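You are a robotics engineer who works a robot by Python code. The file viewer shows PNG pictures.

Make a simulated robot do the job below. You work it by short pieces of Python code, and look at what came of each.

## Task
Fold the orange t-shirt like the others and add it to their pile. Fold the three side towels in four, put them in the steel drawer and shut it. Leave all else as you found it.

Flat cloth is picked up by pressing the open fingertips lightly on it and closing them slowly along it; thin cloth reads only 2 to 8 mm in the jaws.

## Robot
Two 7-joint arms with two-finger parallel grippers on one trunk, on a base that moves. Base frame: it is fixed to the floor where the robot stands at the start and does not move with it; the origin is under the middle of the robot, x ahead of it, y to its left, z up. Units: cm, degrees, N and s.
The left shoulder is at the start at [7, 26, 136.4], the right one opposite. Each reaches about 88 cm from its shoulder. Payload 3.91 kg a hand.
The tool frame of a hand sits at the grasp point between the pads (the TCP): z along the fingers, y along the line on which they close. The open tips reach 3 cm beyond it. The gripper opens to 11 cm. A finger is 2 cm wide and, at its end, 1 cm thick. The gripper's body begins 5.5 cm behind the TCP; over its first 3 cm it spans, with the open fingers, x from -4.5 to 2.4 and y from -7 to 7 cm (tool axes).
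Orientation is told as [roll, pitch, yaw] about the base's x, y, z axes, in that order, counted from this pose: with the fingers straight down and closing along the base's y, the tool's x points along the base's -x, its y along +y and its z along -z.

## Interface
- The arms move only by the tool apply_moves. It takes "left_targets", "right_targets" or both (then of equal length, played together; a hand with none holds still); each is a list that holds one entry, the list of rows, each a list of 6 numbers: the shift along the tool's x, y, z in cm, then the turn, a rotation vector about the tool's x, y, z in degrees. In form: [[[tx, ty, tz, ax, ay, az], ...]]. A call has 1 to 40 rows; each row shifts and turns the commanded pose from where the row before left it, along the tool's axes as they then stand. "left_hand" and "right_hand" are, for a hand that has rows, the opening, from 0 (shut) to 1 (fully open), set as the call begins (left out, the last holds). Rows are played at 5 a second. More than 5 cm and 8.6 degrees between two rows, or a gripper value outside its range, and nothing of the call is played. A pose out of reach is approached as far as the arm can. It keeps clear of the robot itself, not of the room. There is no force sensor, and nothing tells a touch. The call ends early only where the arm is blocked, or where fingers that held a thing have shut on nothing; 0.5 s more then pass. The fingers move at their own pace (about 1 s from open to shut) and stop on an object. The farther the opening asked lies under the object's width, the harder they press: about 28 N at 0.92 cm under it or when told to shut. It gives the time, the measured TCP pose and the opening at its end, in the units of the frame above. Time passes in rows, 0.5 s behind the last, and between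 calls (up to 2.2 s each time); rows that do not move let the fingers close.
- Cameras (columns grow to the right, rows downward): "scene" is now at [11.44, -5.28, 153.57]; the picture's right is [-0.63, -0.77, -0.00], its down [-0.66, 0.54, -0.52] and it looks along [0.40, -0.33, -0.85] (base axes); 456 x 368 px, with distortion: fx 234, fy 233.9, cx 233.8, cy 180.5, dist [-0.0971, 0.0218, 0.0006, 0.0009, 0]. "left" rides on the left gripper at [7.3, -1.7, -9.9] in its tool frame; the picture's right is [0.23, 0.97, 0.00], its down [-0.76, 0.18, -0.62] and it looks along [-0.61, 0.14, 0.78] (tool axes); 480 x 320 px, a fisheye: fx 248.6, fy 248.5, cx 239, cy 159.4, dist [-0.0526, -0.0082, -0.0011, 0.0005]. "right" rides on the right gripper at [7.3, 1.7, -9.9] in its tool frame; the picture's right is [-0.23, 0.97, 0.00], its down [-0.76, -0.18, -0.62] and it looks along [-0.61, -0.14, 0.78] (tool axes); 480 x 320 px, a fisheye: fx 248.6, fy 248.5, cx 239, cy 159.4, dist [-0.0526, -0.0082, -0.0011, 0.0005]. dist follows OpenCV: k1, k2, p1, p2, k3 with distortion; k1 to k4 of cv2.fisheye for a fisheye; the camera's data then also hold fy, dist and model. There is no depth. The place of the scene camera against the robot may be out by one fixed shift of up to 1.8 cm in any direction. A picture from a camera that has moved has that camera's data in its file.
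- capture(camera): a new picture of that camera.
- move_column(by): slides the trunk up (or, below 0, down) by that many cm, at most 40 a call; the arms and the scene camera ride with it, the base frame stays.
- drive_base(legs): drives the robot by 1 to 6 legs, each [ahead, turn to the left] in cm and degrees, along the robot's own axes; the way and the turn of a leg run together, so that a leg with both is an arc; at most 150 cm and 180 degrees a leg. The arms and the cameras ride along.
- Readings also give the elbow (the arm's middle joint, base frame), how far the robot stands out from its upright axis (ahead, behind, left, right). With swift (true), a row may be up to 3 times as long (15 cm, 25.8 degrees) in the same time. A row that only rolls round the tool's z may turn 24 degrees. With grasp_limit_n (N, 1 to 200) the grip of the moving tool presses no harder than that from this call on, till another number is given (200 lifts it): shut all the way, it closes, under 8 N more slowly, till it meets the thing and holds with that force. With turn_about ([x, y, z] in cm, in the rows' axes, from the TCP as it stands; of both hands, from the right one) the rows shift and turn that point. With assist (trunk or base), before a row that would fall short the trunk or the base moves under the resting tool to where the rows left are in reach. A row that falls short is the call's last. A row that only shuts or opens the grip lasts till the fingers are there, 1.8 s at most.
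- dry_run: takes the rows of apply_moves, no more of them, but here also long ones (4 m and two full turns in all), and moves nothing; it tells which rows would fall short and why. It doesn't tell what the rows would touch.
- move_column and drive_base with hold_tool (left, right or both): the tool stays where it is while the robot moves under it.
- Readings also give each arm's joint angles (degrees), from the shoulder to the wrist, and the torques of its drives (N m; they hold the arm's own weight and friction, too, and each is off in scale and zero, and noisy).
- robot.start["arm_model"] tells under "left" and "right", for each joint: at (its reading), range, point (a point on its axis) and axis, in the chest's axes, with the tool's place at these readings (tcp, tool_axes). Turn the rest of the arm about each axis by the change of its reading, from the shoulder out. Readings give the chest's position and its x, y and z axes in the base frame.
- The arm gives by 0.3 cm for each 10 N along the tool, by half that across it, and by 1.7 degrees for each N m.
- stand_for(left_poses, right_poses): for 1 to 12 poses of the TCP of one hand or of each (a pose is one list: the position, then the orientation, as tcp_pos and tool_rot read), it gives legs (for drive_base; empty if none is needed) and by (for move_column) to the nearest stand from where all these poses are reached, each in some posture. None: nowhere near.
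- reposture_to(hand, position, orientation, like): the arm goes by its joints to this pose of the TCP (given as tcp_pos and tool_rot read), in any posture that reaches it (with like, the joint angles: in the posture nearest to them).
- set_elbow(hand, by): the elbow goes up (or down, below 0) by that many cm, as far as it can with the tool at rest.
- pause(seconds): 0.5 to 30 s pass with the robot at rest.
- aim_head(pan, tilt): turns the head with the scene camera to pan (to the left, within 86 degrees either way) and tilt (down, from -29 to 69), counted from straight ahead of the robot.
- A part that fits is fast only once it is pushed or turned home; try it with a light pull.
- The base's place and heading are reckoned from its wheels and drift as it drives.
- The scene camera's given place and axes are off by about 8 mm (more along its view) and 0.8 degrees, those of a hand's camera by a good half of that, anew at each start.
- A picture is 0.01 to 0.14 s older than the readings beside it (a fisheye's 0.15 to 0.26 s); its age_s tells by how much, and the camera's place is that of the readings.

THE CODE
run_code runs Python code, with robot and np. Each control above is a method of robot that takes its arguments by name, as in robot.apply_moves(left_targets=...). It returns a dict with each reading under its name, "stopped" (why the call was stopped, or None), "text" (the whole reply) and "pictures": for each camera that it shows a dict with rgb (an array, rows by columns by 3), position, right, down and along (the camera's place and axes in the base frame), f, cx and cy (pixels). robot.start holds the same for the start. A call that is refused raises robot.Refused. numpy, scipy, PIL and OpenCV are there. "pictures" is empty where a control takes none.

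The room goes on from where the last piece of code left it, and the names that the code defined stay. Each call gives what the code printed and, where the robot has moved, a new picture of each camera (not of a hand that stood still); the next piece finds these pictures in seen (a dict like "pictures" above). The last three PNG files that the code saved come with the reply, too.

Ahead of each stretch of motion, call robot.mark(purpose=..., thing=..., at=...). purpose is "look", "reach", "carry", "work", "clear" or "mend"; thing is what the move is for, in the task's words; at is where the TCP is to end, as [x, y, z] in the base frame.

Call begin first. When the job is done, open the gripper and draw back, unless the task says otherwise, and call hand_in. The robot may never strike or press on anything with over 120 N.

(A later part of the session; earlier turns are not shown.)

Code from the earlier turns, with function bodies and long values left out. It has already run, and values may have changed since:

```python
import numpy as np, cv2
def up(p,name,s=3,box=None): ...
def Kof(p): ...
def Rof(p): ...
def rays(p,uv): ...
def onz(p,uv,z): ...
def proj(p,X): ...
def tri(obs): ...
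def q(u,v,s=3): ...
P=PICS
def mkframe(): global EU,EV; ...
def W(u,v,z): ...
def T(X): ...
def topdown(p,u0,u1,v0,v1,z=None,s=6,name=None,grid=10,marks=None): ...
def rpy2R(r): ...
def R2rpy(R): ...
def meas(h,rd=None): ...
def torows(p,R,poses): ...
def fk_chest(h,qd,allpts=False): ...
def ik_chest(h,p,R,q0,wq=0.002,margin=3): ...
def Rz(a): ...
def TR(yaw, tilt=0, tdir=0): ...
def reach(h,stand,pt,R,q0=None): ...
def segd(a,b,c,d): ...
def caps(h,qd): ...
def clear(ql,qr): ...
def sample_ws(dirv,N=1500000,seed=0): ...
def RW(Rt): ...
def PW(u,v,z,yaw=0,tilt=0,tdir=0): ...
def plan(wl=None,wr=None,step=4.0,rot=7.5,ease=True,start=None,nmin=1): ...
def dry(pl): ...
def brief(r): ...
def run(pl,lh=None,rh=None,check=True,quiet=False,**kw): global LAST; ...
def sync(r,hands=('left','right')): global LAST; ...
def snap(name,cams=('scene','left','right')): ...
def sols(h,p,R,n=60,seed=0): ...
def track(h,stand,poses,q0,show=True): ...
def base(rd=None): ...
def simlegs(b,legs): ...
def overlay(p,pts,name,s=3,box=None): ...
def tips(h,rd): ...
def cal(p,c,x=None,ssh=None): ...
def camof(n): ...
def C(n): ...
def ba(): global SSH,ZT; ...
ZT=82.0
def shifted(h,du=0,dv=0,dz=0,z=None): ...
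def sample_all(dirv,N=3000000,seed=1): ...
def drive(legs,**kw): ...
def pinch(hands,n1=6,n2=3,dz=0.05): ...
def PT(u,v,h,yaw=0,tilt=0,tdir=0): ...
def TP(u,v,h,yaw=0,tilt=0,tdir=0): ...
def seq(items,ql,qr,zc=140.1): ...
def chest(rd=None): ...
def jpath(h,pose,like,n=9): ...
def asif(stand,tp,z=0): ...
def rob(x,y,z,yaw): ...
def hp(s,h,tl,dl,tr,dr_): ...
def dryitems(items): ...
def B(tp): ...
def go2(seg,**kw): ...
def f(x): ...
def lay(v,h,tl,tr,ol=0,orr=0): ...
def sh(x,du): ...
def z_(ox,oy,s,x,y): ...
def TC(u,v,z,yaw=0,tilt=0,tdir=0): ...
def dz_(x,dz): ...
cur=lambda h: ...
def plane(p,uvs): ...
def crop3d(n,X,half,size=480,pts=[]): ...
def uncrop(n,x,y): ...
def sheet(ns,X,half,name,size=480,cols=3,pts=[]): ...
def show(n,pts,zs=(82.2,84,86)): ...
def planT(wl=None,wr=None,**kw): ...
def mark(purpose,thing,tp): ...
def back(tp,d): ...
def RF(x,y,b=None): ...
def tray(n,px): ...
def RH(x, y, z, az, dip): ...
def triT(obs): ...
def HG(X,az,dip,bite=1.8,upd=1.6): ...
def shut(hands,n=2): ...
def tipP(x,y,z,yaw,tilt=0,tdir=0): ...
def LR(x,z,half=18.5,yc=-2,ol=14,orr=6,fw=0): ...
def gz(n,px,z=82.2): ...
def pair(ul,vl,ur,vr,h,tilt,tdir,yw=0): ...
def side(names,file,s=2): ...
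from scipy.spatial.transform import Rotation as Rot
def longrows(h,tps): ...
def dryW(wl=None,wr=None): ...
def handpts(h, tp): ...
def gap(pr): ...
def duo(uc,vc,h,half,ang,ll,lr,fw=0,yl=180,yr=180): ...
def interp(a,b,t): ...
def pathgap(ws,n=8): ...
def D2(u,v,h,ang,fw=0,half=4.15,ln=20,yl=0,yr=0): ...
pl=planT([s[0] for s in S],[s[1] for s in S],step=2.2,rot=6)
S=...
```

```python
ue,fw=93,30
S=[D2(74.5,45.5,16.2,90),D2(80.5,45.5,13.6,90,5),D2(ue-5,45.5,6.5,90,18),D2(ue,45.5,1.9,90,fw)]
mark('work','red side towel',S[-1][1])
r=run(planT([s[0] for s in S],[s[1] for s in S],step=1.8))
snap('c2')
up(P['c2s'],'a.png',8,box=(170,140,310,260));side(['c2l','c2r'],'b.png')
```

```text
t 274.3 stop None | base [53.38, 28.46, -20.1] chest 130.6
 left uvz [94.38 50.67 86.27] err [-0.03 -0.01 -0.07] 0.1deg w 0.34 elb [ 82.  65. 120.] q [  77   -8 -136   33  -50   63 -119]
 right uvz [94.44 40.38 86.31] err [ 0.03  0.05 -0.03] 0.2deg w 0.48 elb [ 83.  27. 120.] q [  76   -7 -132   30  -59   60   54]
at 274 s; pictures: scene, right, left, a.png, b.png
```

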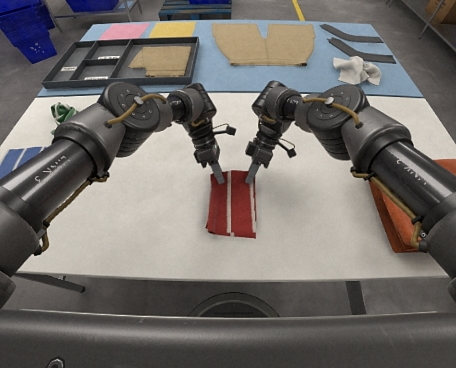

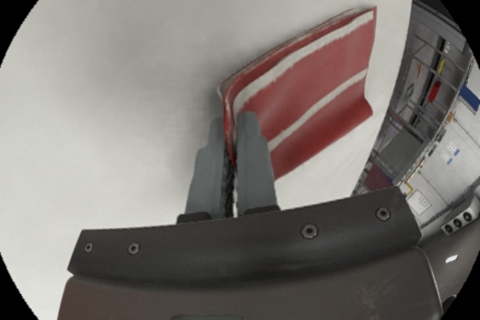

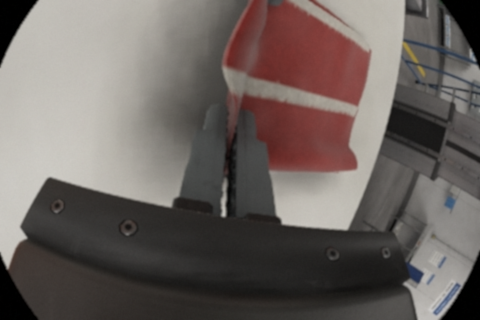

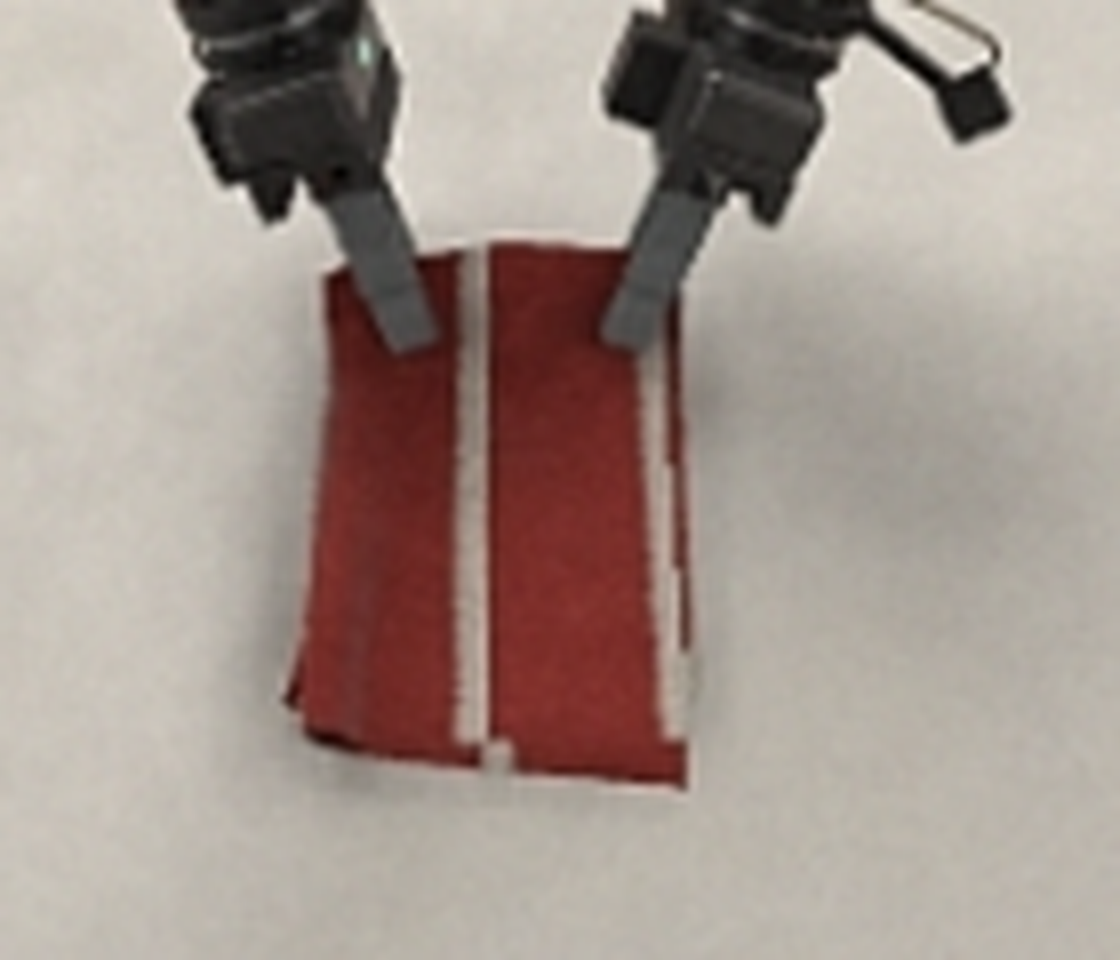

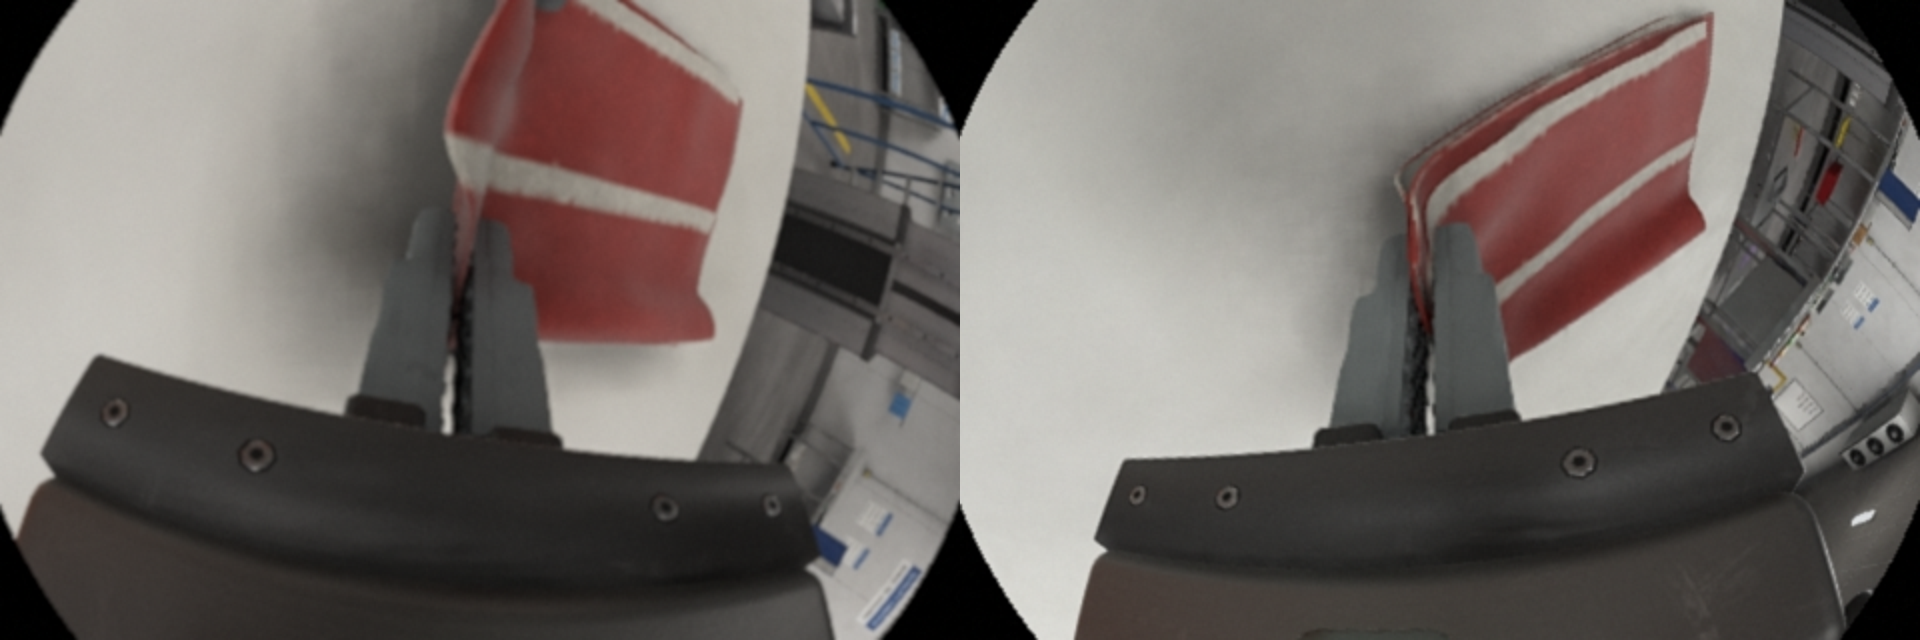

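```python
E=[D2(ue+2.6,45.5,5.2,90,fw-4,half=6.8)]
mark('clear','red side towel',E[-1][1])
r=run(planT([cur('left'),E[0][0]],[cur('right'),E[0][1]],step=1.5),lh=2.4,rh=2.4)
snap('c3')
up(P['c3s'],'a.png',3);side(['c3l','c3r'],'b.png')
topdown(C('Ms'),60,135,90,145,s=12,name='c.png',grid=5)
```

```text
t 275.6 stop None | base [53.38, 28.46, -20.1] chest 130.6
 left uvz [96.8  53.34 89.66] err [-0.04  0.01 -0.07] 0.4deg w 2.45 elb [ 83.  68. 123.] q [  82   -3 -133   38  -53   59 -122]
 right uvz [96.9  37.75 89.67] err [ 0.06  0.08 -0.06] 0.4deg w 2.38 elb [ 84.  24. 122.] q [  80   -2 -127   34  -63   56   49]
at 276 s; pictures: scene, right, left, a.png, b.png, c.png
```

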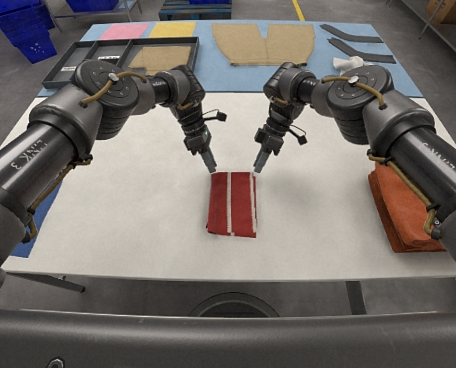

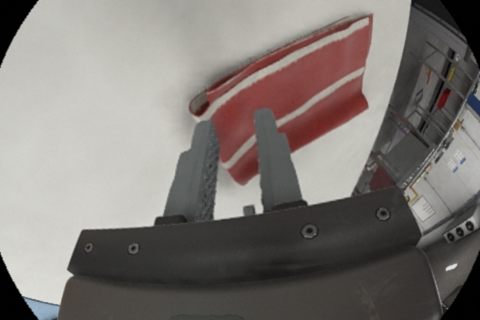

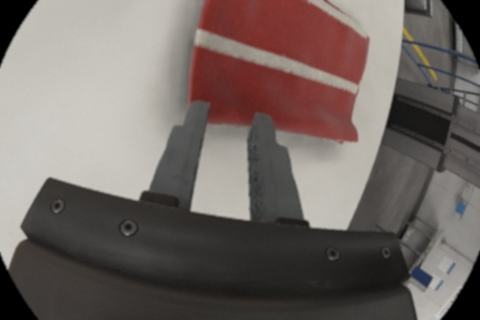

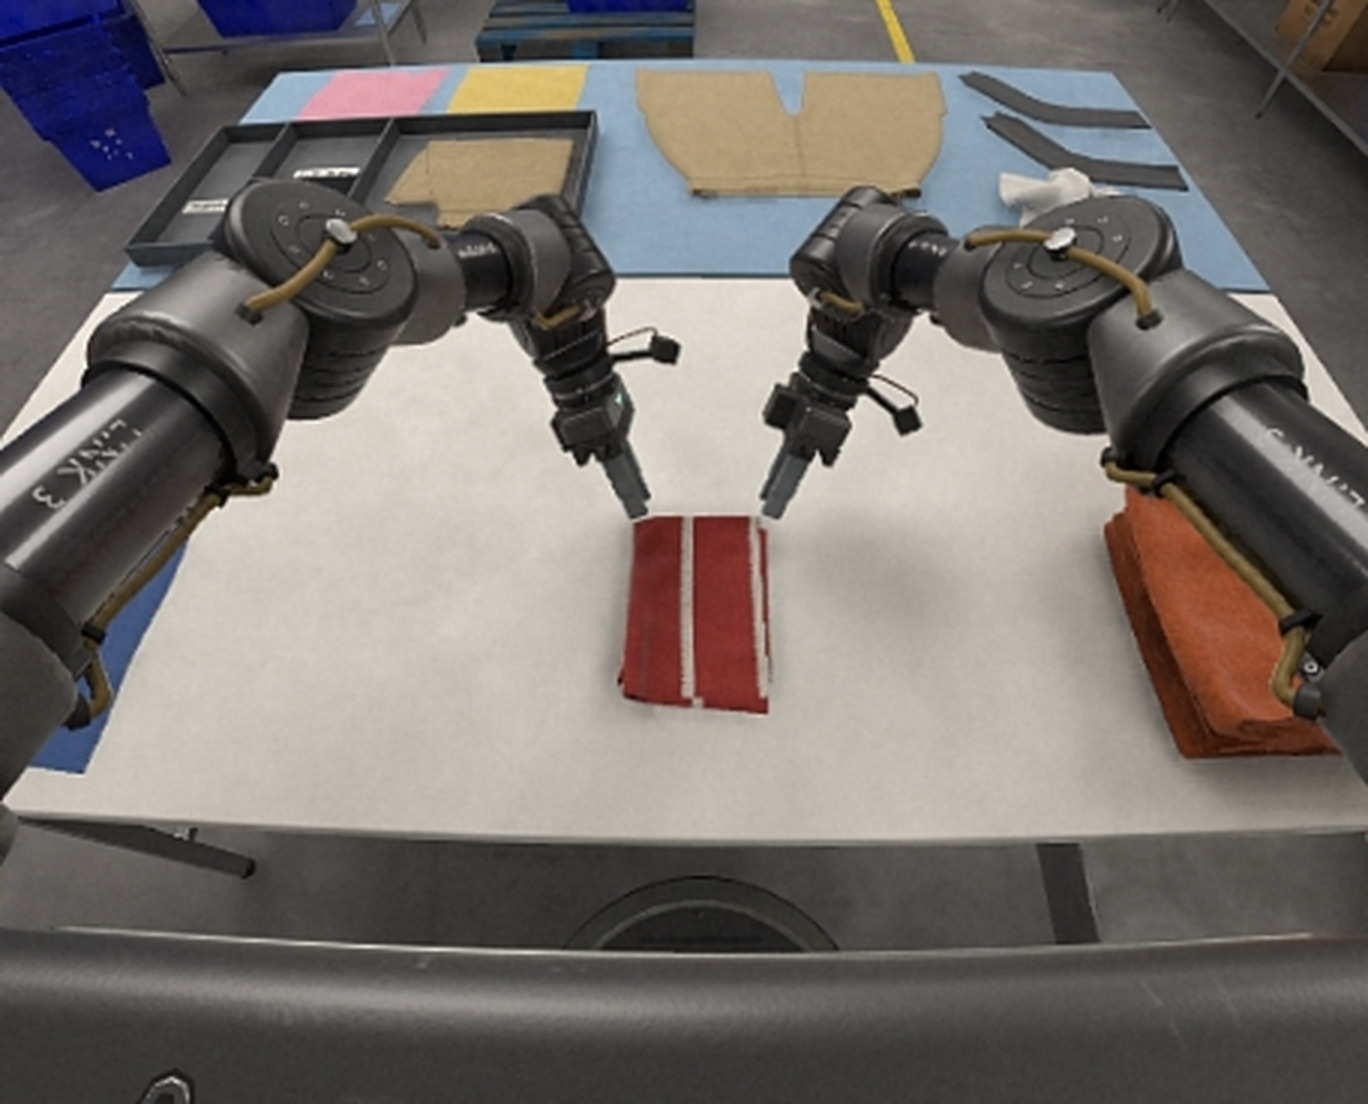

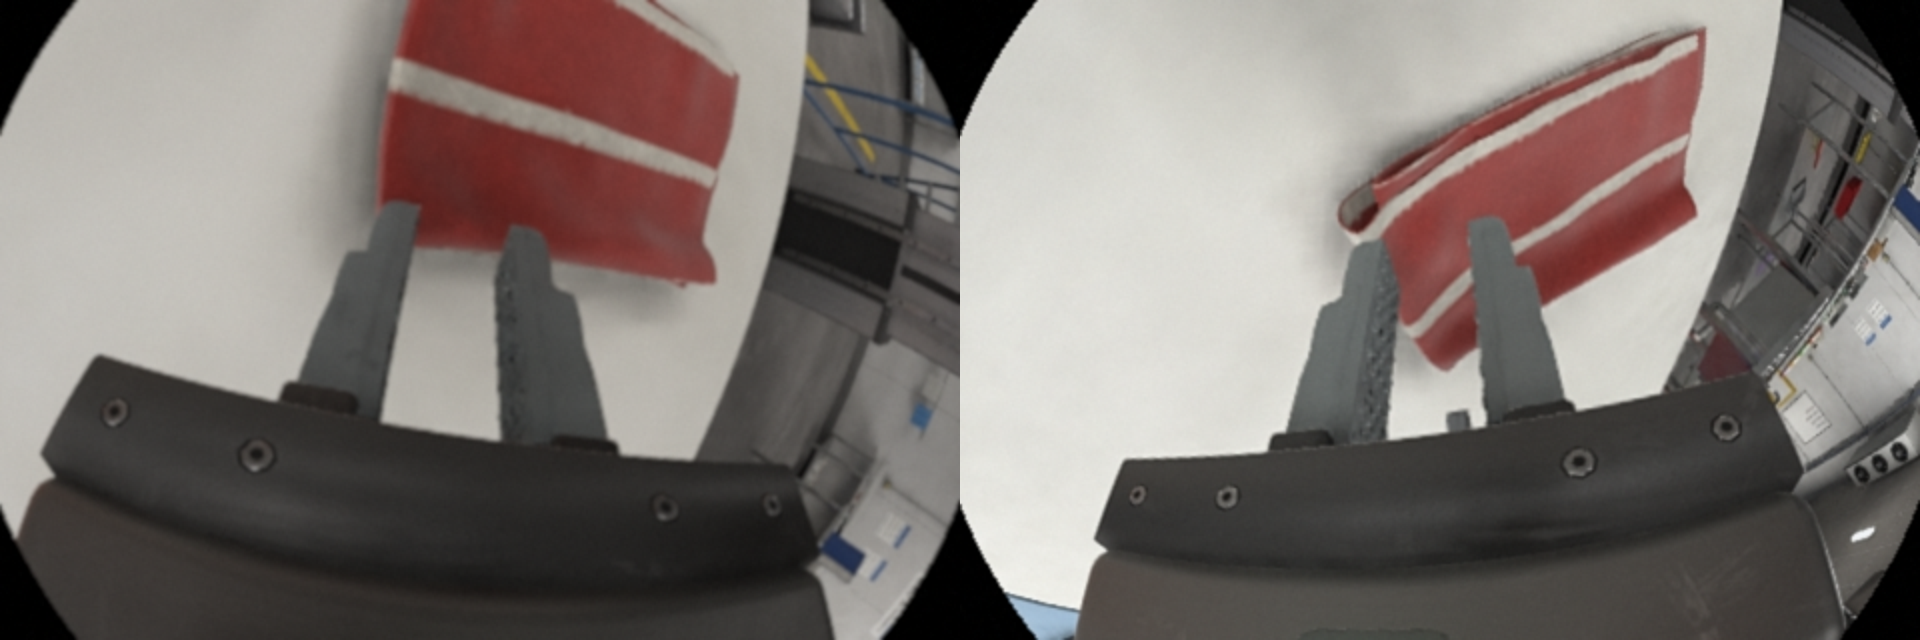

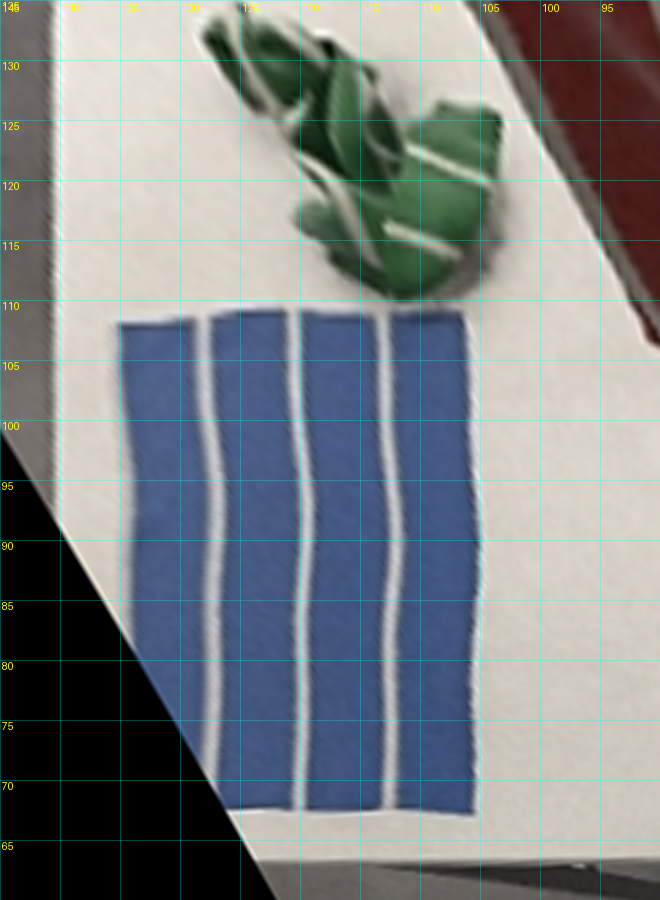

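```python
def Rzd(a): return Rot.from_euler('z',a,degrees=True).as_matrix()
def toR(stand,tp):   # table pose -> robot-frame pose
    Q=Rzd(-stand[2]); return (Q@(tp[0]-np.array([stand[0],stand[1],0])),Q@tp[1])
def fromR(stand,rp):
    Q=Rzd(stand[2]); return (Q@rp[0]+np.array([stand[0],stand[1],0]),Q@rp[1])
def here(rp): return fromR(base(),rp)
def hereP(pr): return tuple(here(p) for p in pr)
S2=(48.5,86.6,35)
pb=(TP(88.2,132.3,0,90),TP(88.2,108,0,90))
pbR=tuple(toR(S2,p) for p in pb)
print([p[0].round(1) for p in pbR])
def lift(pr,dz): return tuple((p[0]+np.array([0,0,dz]),p[1]) for p in pr)
seqR=[lift(pbR,12),pbR,lift(pbR,21),D2(33,0,20.5,90,0,12.15,0),D2(48,0,6,90,20,12.15,0),D2(54,0,1.5,90,30,12.15,0),D2(56,0,6,90,25,14,0),
      D2(45,0,6,180,0,7,9),D2(45,0,0,180,0,7,9),D2(45,0,15,180,0,7,9),D2(36,4,15,90,0,7,9),D2(50,4,2,90,30,7,9)]
seqT=[hereP(p) for p in seqR]
print([round(gap(p),1) for p in seqT])
print(dryW([s[0] for s in seqT],[s[1] for s in seqT]))
print(simlegs(base(),[[5,85],[33,0],[6,-50.7]])[-1])
```

```text
[array([58.7, 14.7, 85. ]), array([44.8, -5.2, 85. ])]
[9.4, 9.4, 9.4, 9.4, 9.4, 9.4, 13.1, 3.1, 3.1, 3.1, 3.1, 3.1]
left hand would fall short: row 6, 7 (row 6: joint 3 at its end (1 is at the shoulder); short by 1.7 cm and 2.0 degrees; another posture of the arm reaches the last pose; with assist the robot looks for a place from which the rows are in reach)
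right hand would fall short: row 6, 7 (row 6: joint 3 at its end (1 is at the shoulder); short by 1.8 cm and 2.0 degrees; another posture of the arm reaches the last pose; with assist the robot looks for a place from which the rows are in reach)
[48.46 86.63 35.  ]
at 276 s; pictures: scene
```

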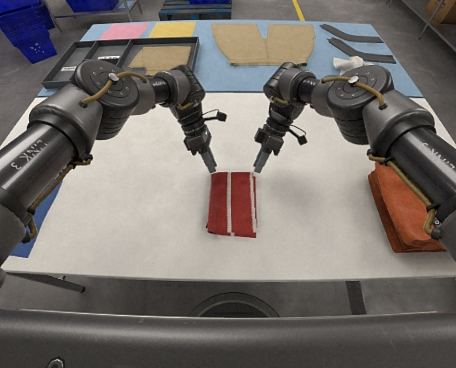

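```python
t0=hereP(lift(pbR,14))
robot.mark(purpose='reach',thing='blue side towel',at=[float(x) for x in W(88.2,120,99)])
r=run(planT([t0[0]],[t0[1]],step=3.5),lh=4.4,rh=4.4)
r=drive([[5,85],[33,0],[6,-50.7]])
snap('d1')
up(P['d1s'],'a.png',3);side(['d1l','d1r'],'b.png')
topdown(C('d1s'),60,135,90,145,s=12,name='c.png',grid=5)
```

```text
t 277.7 stop None | base [53.38, 28.46, -20.1] chest 130.4
 left uvz [98.29 60.89 99.01] err [-0.05 -0.05  0.01] 0.2deg w 4.45 elb [ 83.  76. 137.] q [ 103   10 -129   82  -55   18 -142]
 right uvz [84.66 40.95 98.99] err [ 0.01  0.08 -0.01] 0.2deg w 4.39 elb [ 85.  19. 133.] q [  96    6 -109  106  -71    1  133]
t 286.1 stop None | base [76.9, 63.83, 12.2] chest 130.5
 left uvz [ 90.46 131.08  99.01] err [0. 0. 0.] 0.0deg w 4.45 elb [ 70. 136. 137.] q [ 103   10 -129   82  -55   18 -142]
 right uvz [ 89.68 106.91  98.9 ] err [0. 0. 0.] 0.0deg w 4.39 elb [102.  88. 133.] q [  96    6 -109  105  -71    1  133]
base [49.22 86.98 33.  ]
at 286 s; pictures: scene, right, left, a.png, b.png, c.png
```

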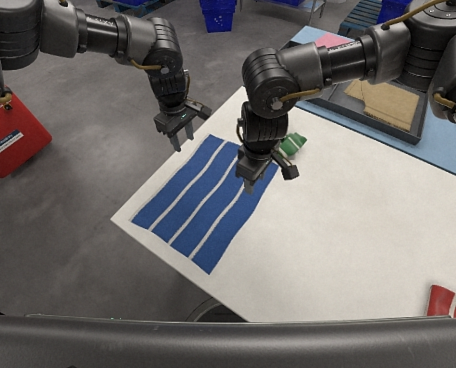

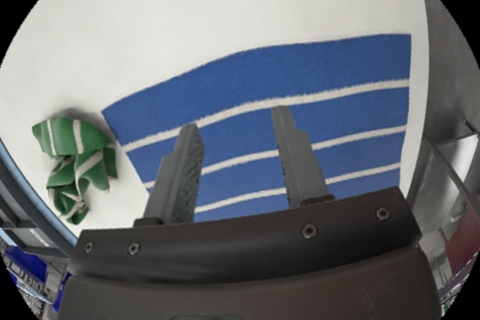

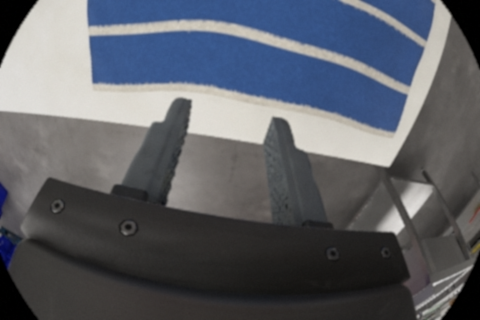

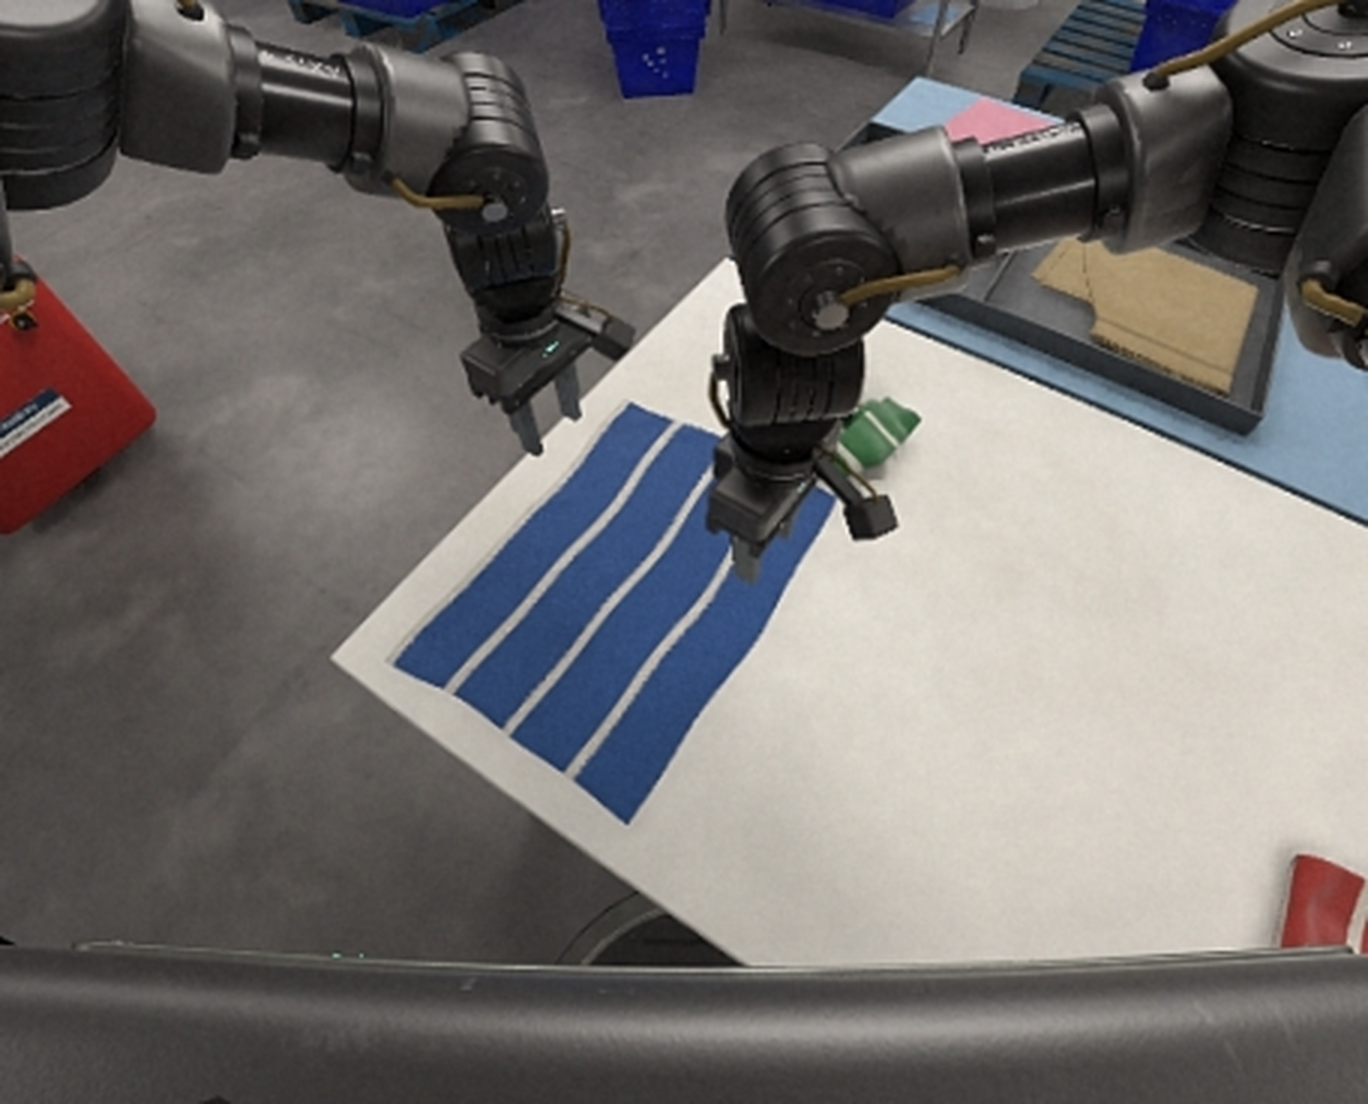

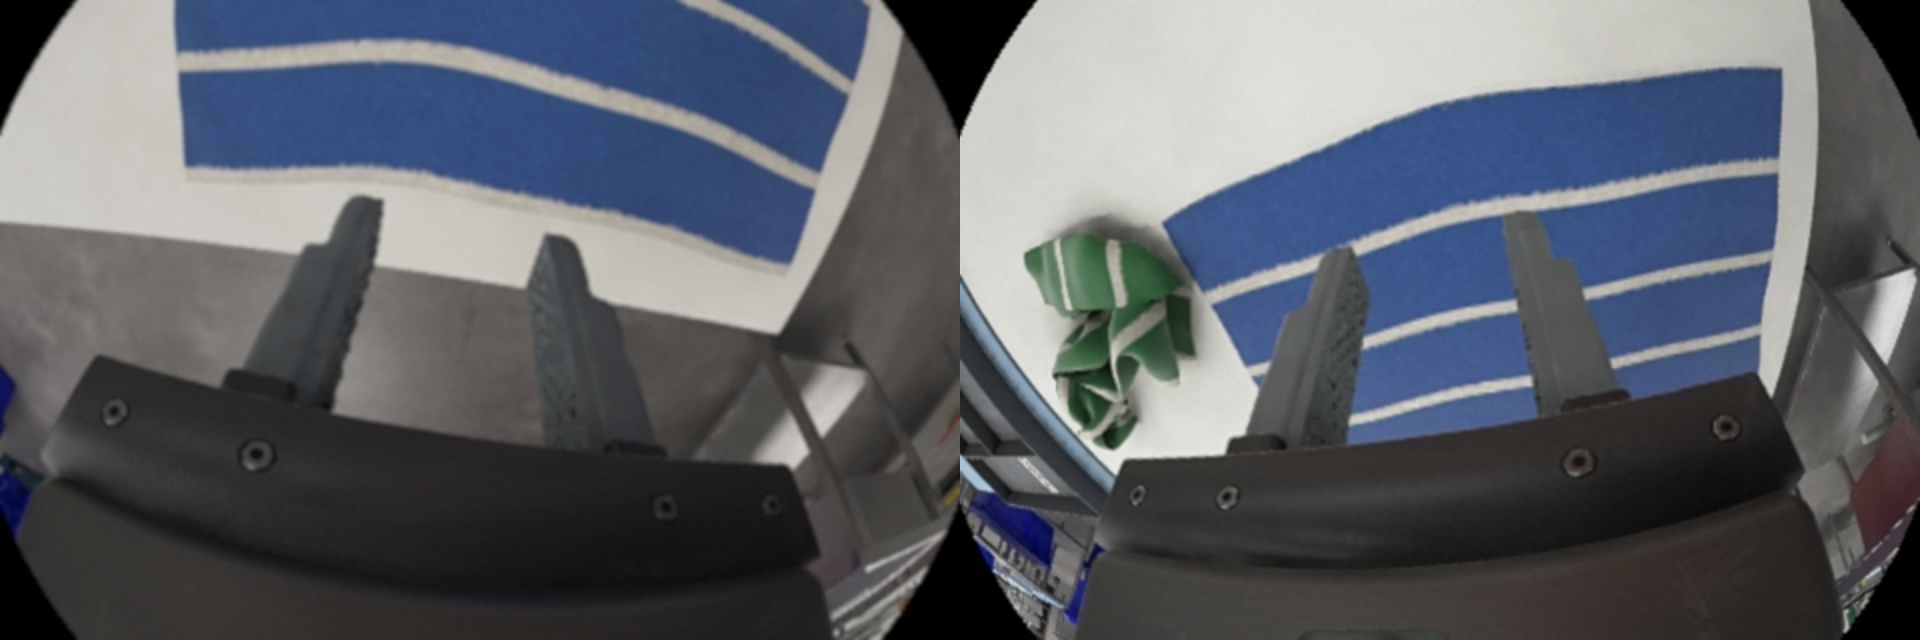

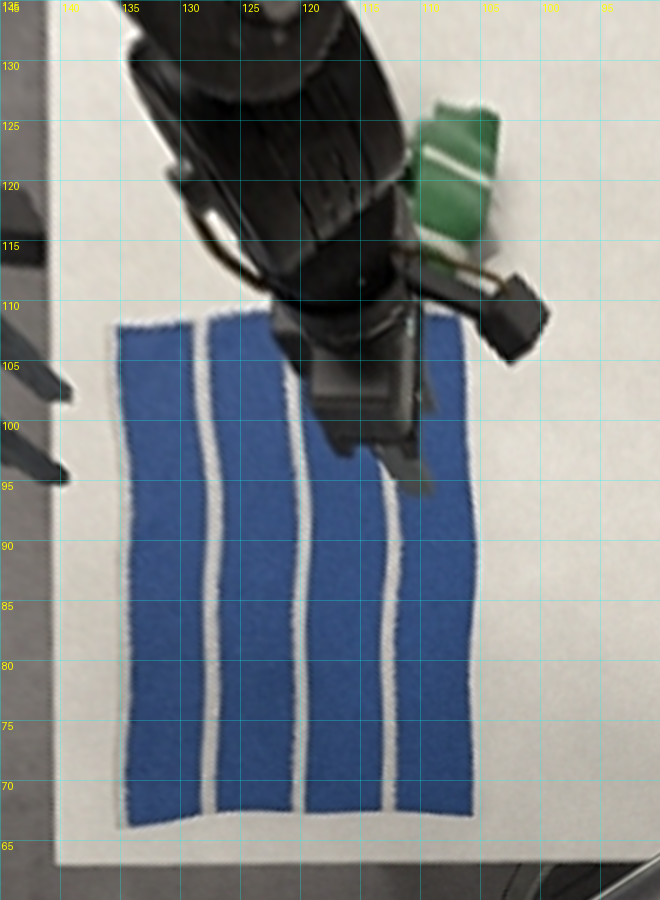

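```python
print('L',gz('d1l',(93.5,90)).round(1),gz('d1l',(393,138)).round(1),gz('d1l',(250,103)).round(1), 'table corner',gz('d1l',(390,167),82).round(1))
print('R',gz('d1r',(101,111.5)).round(1),gz('d1r',(411,34.5)).round(1),gz('d1r',(250,49.5)).round(1))
topdown(C('d1l'),60,115,110,142,s=18,name='a.png',grid=5)
topdown(C('d1r'),60,135,95,130,s=16,name='b.png',grid=5)
up(P['d1r'],'c.png',9,box=(15,90,135,235))
```

```text
L [107.5 137.   82.2] [ 65.9 136.1  82.2] [ 87.6 136.   82.2] table corner [ 62.8 141.3  82. ]
R [108.5 107.1  82.2] [ 66.8 106.1  82.2] [ 87.9 105.7  82.2]
at 286 s; pictures: a.png, b.png, c.png
```

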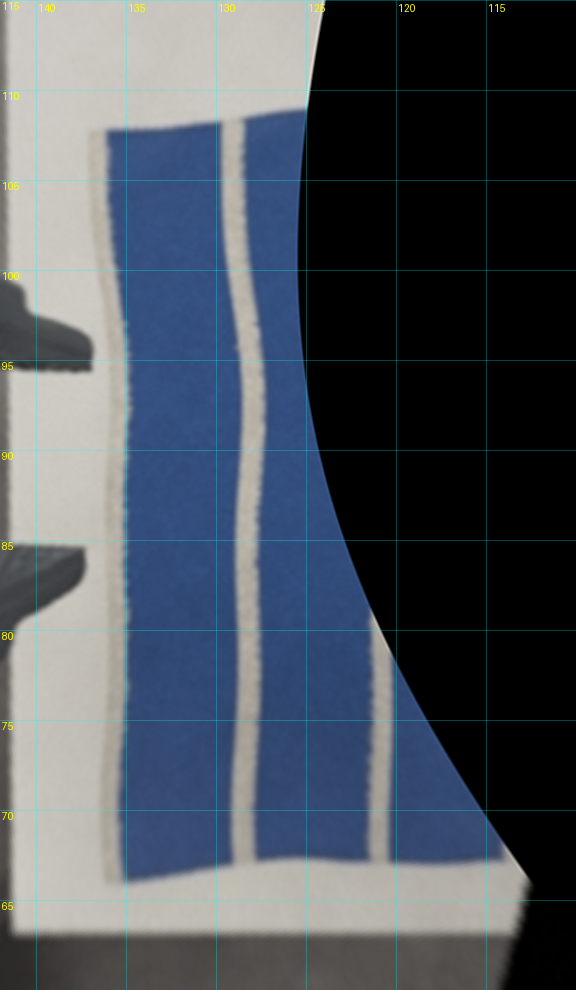

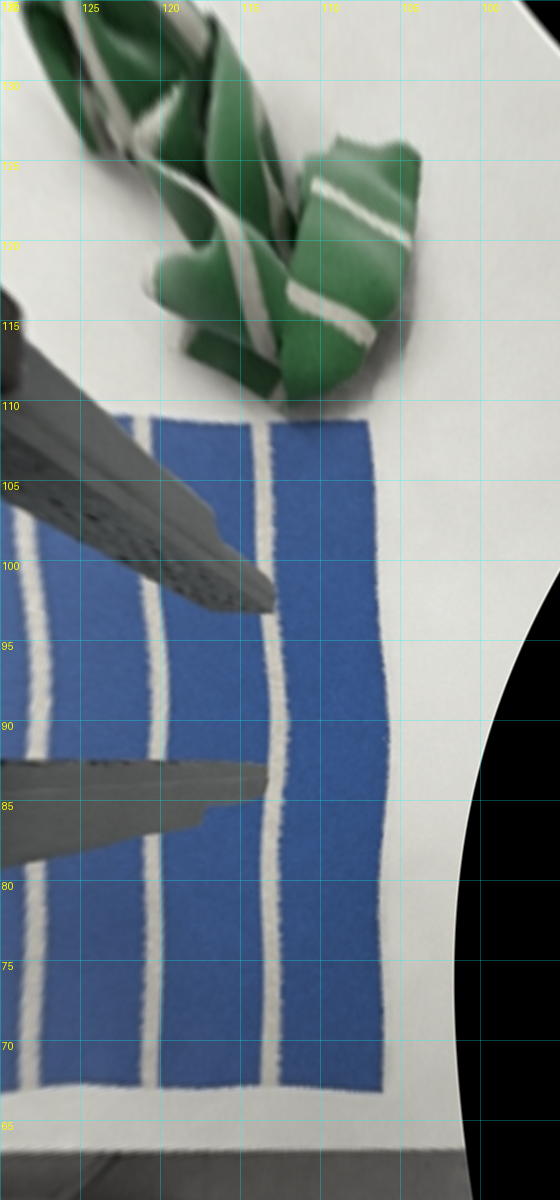

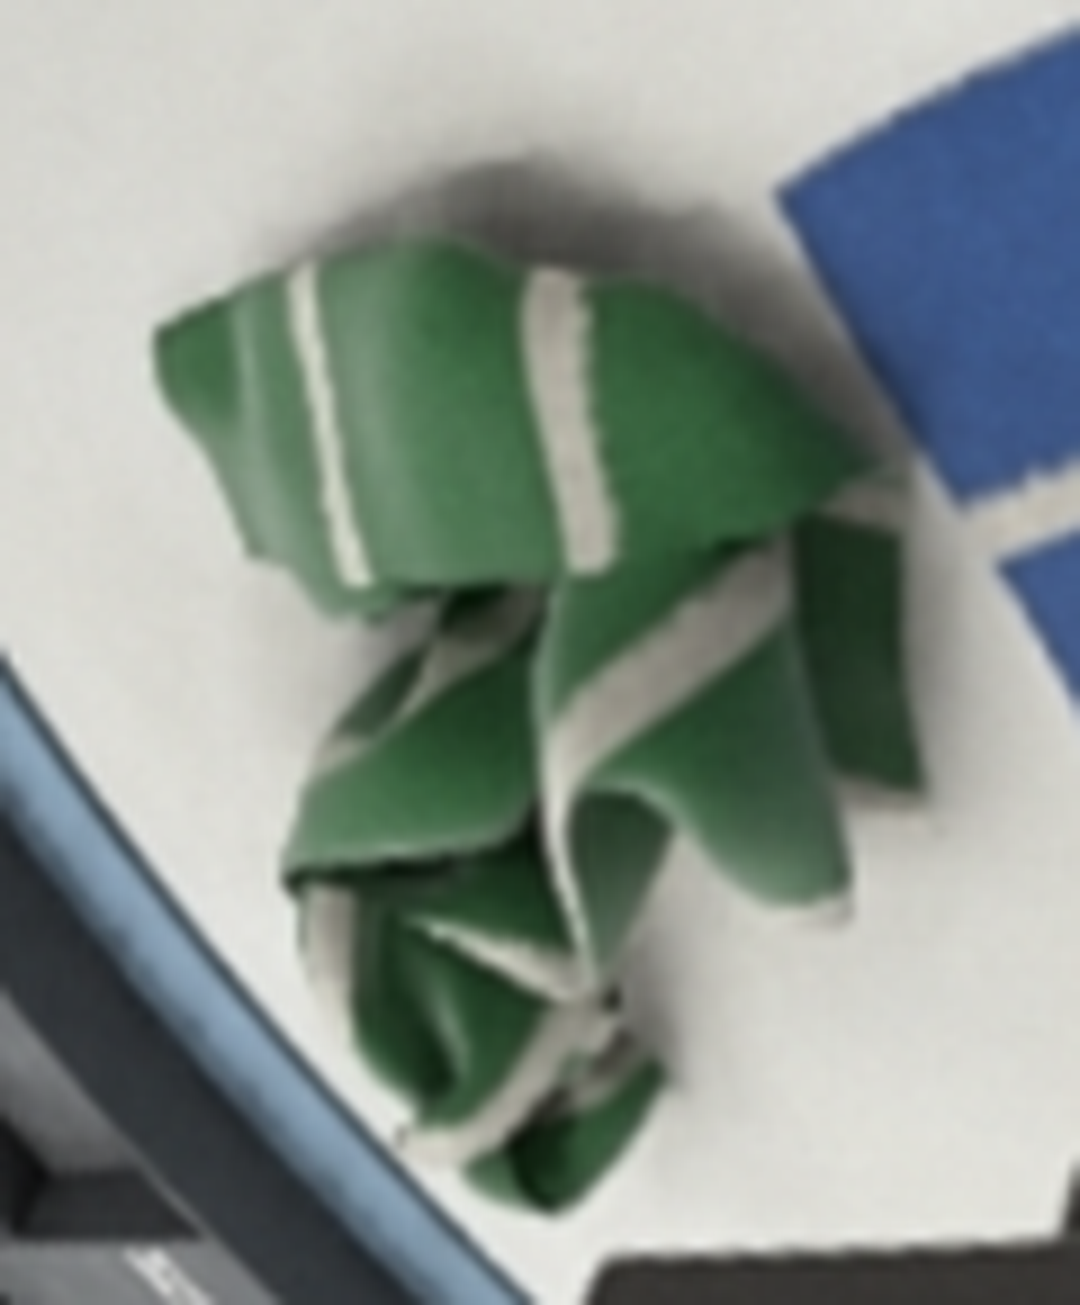

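```python
g=(TP(87.05,133.3,-0.15,91.6),TP(87.7,108.4,-0.15,91.6))
mark('reach','blue side towel',g[1])
r=run(planT([lift(g,1.5)[0],g[0]],[lift(g,1.5)[1],g[1]],step=2.6),lh=4.4,rh=4.4)
r=pinch(['left','right'])
snap('d2')
up(P['d2s'],'a.png',3);side(['d2l','d2r'],'b.png')
```

```text
t 288.2 stop None | base [76.9, 63.83, 12.2] chest 130.5
 left uvz [ 87.01 133.31  85.19] err [-0.04  0.01  0.34] 0.1deg w 4.42 elb [ 69. 138. 126.] q [  87   13 -130   74  -50    7 -146]
 right uvz [ 87.68 108.46  85.14] err [-0.02  0.06  0.29] 0.1deg w 4.39 elb [ 99.  91. 123.] q [  81    0 -118   90  -62   -9  121]
t 292.3 stop None | base [76.9, 63.83, 12.2] chest 130.5
 left uvz [ 87.   133.28  85.18] err [-0.05 -0.02  0.33] 0.4deg w 0.24 elb [ 69. 138. 126.] q [  87   13 -130   74  -50    7 -146]
 right uvz [ 87.58 108.44  85.14] err [-0.12  0.04  0.29] 0.2deg w 0.24 elb [ 99.  91. 123.] q [  81    0 -118   90  -62  -10  122]
t 293.0 stop None | base [76.9, 63.83, 12.2] chest 130.5
 left uvz [ 87.   133.28  85.18] err [-0.05 -0.02  0.28] 0.3deg w 0.24 elb [ 69. 138. 126.] q [  87   13 -130   74  -50    7 -146]
 right uvz [ 87.63 108.43  85.15] err [-0.07  0.03  0.25] 0.2deg w 0.24 elb [ 99.  91. 123.] q [  81    0 -118   90  -62  -10  121]
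at 293 s; pictures: scene, right, left, a.png, b.png
```

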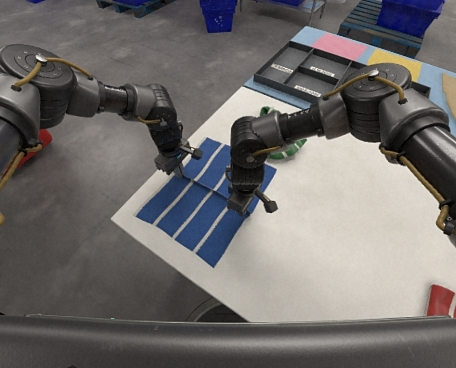

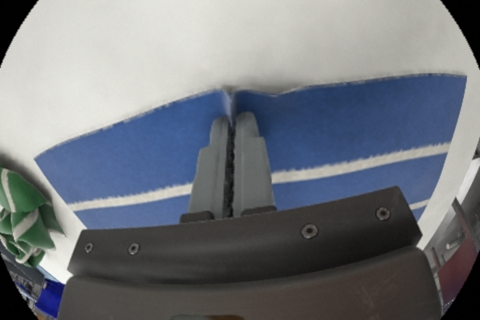

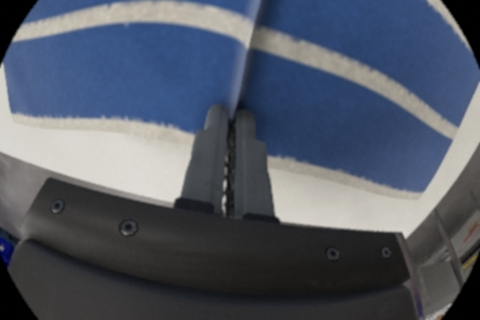

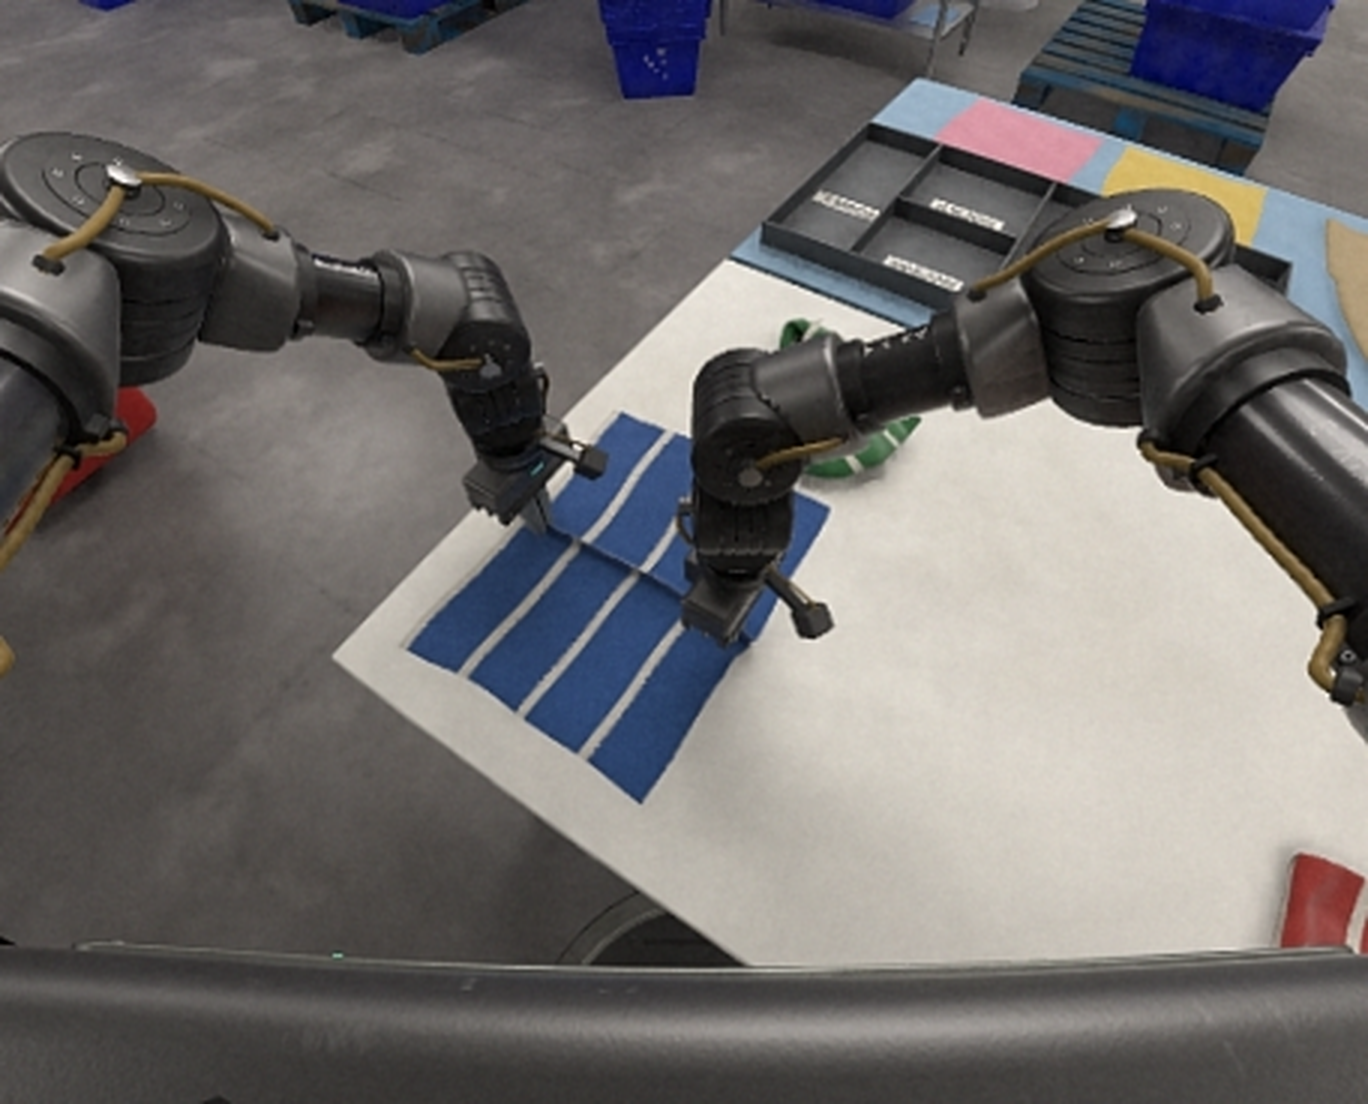

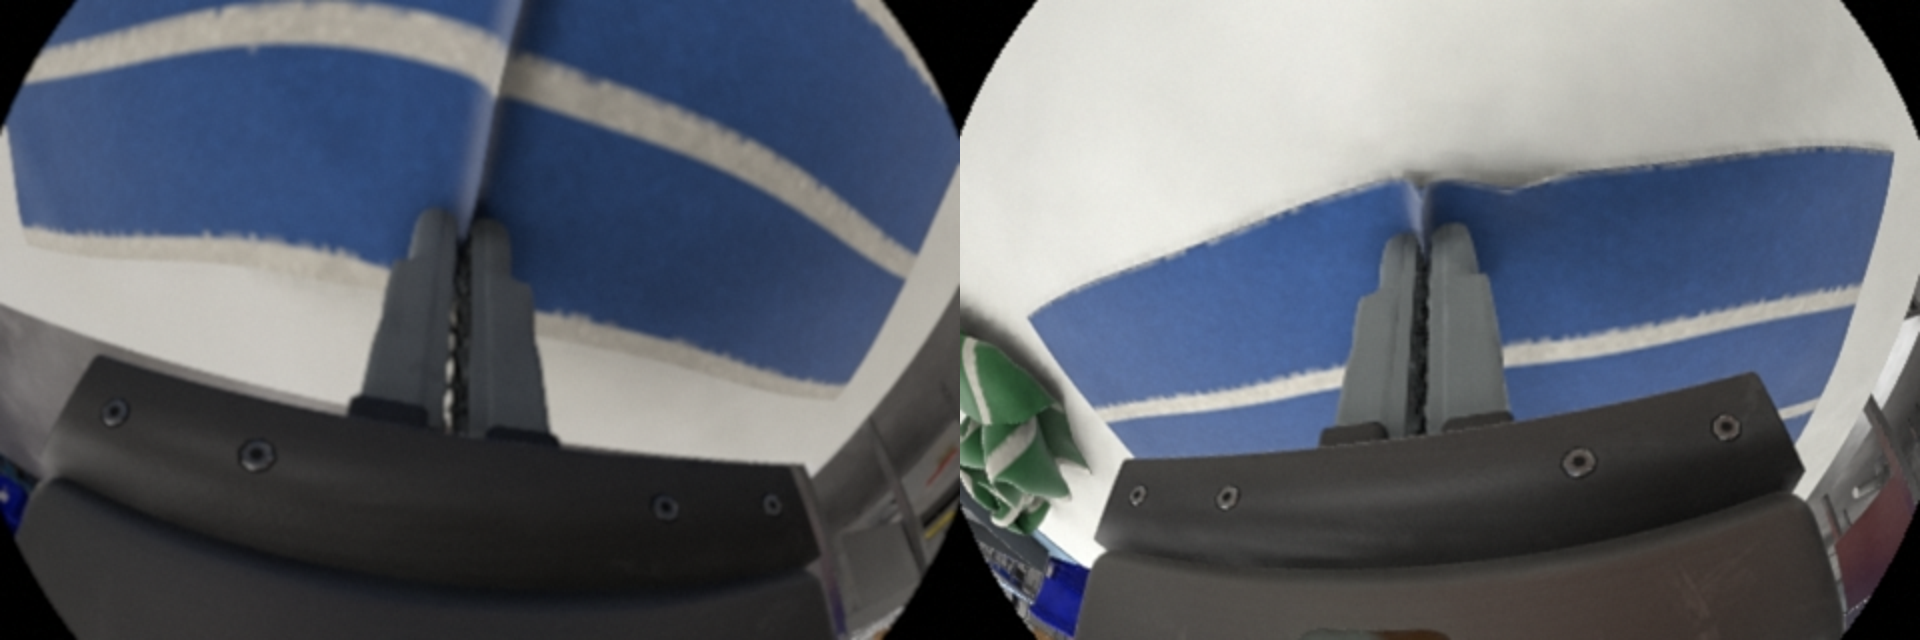

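```python
b_=base()
def DR(x,y,h,ang,fw=0,half=4.15,ln=20,yl=0,yr=0):
    u,v=RF(x,y); return D2(u,v,h,ang+base()[2],fw,half,ln,yl,yr)
def pairc(pr):
    c=(pr[0][0]+pr[1][0])/2; d=pr[0][0]-pr[1][0]
    return toR(base(),(c,np.eye(3)))[0].round(1), np.degrees(np.arctan2(d[1],d[0]))-base()[2], np.linalg.norm(d)/2
print(pairc(g))
x0,y0=50.3,7.8
for xs,fw in ((60,-25),(59,-20)):
    S=[DR(50.3,7.8,10,58.6,0,12.5,0),DR(51,7,19,61,0,12.55,-1),DR(54,4.5,22,72,0,12.6,-3),DR(xs,1,21.5,86,0,12.65,-4),DR(xs,0,20.5,90,0,12.65,-4)]
    S2_=[DR(xs-2,0,18.3,90,0,12.65,-4),DR(xs-7,0,15,90,-3,12.65,-4),DR(xs-16.5,0,6,90,fw*0.7,12.6,-2),DR(xs-21,0,1.3,90,fw,12.55,0),DR(xs-23,0,5,90,fw*0.7,13,0)]
    S3=[DR(xs-9,0,7,135,0,9,6),DR(xs-9,0,4,180,0,7.2,9),DR(xs-9,0,0,180,0,7.2,9)]
    al=S+S2_+S3
    print(xs,fw,pathgap(al,4),dryW([s[0] for s in al],[s[1] for s in al])[:600])
```

```text
(array([50.4,  7.6, 84.8]), np.float64(58.495333360578655), np.float64(12.454241245455304))
60 -25 3.1 right hand would fall short: row 13 (row 13: the arm would meet the other arm; short by 3.5 cm and 0.0 degrees; another posture of the arm reaches the last pose; with assist the robot looks for a place from which the rows are in reach)
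59 -20 3.1 right hand would fall short: row 13 (row 13: the arm would meet the other arm; short by 1.0 cm and 0.0 degrees; another posture of the arm reaches the last pose; with assist the robot looks for a place from which the rows are in reach)
at 293 s; pictures: scene
```

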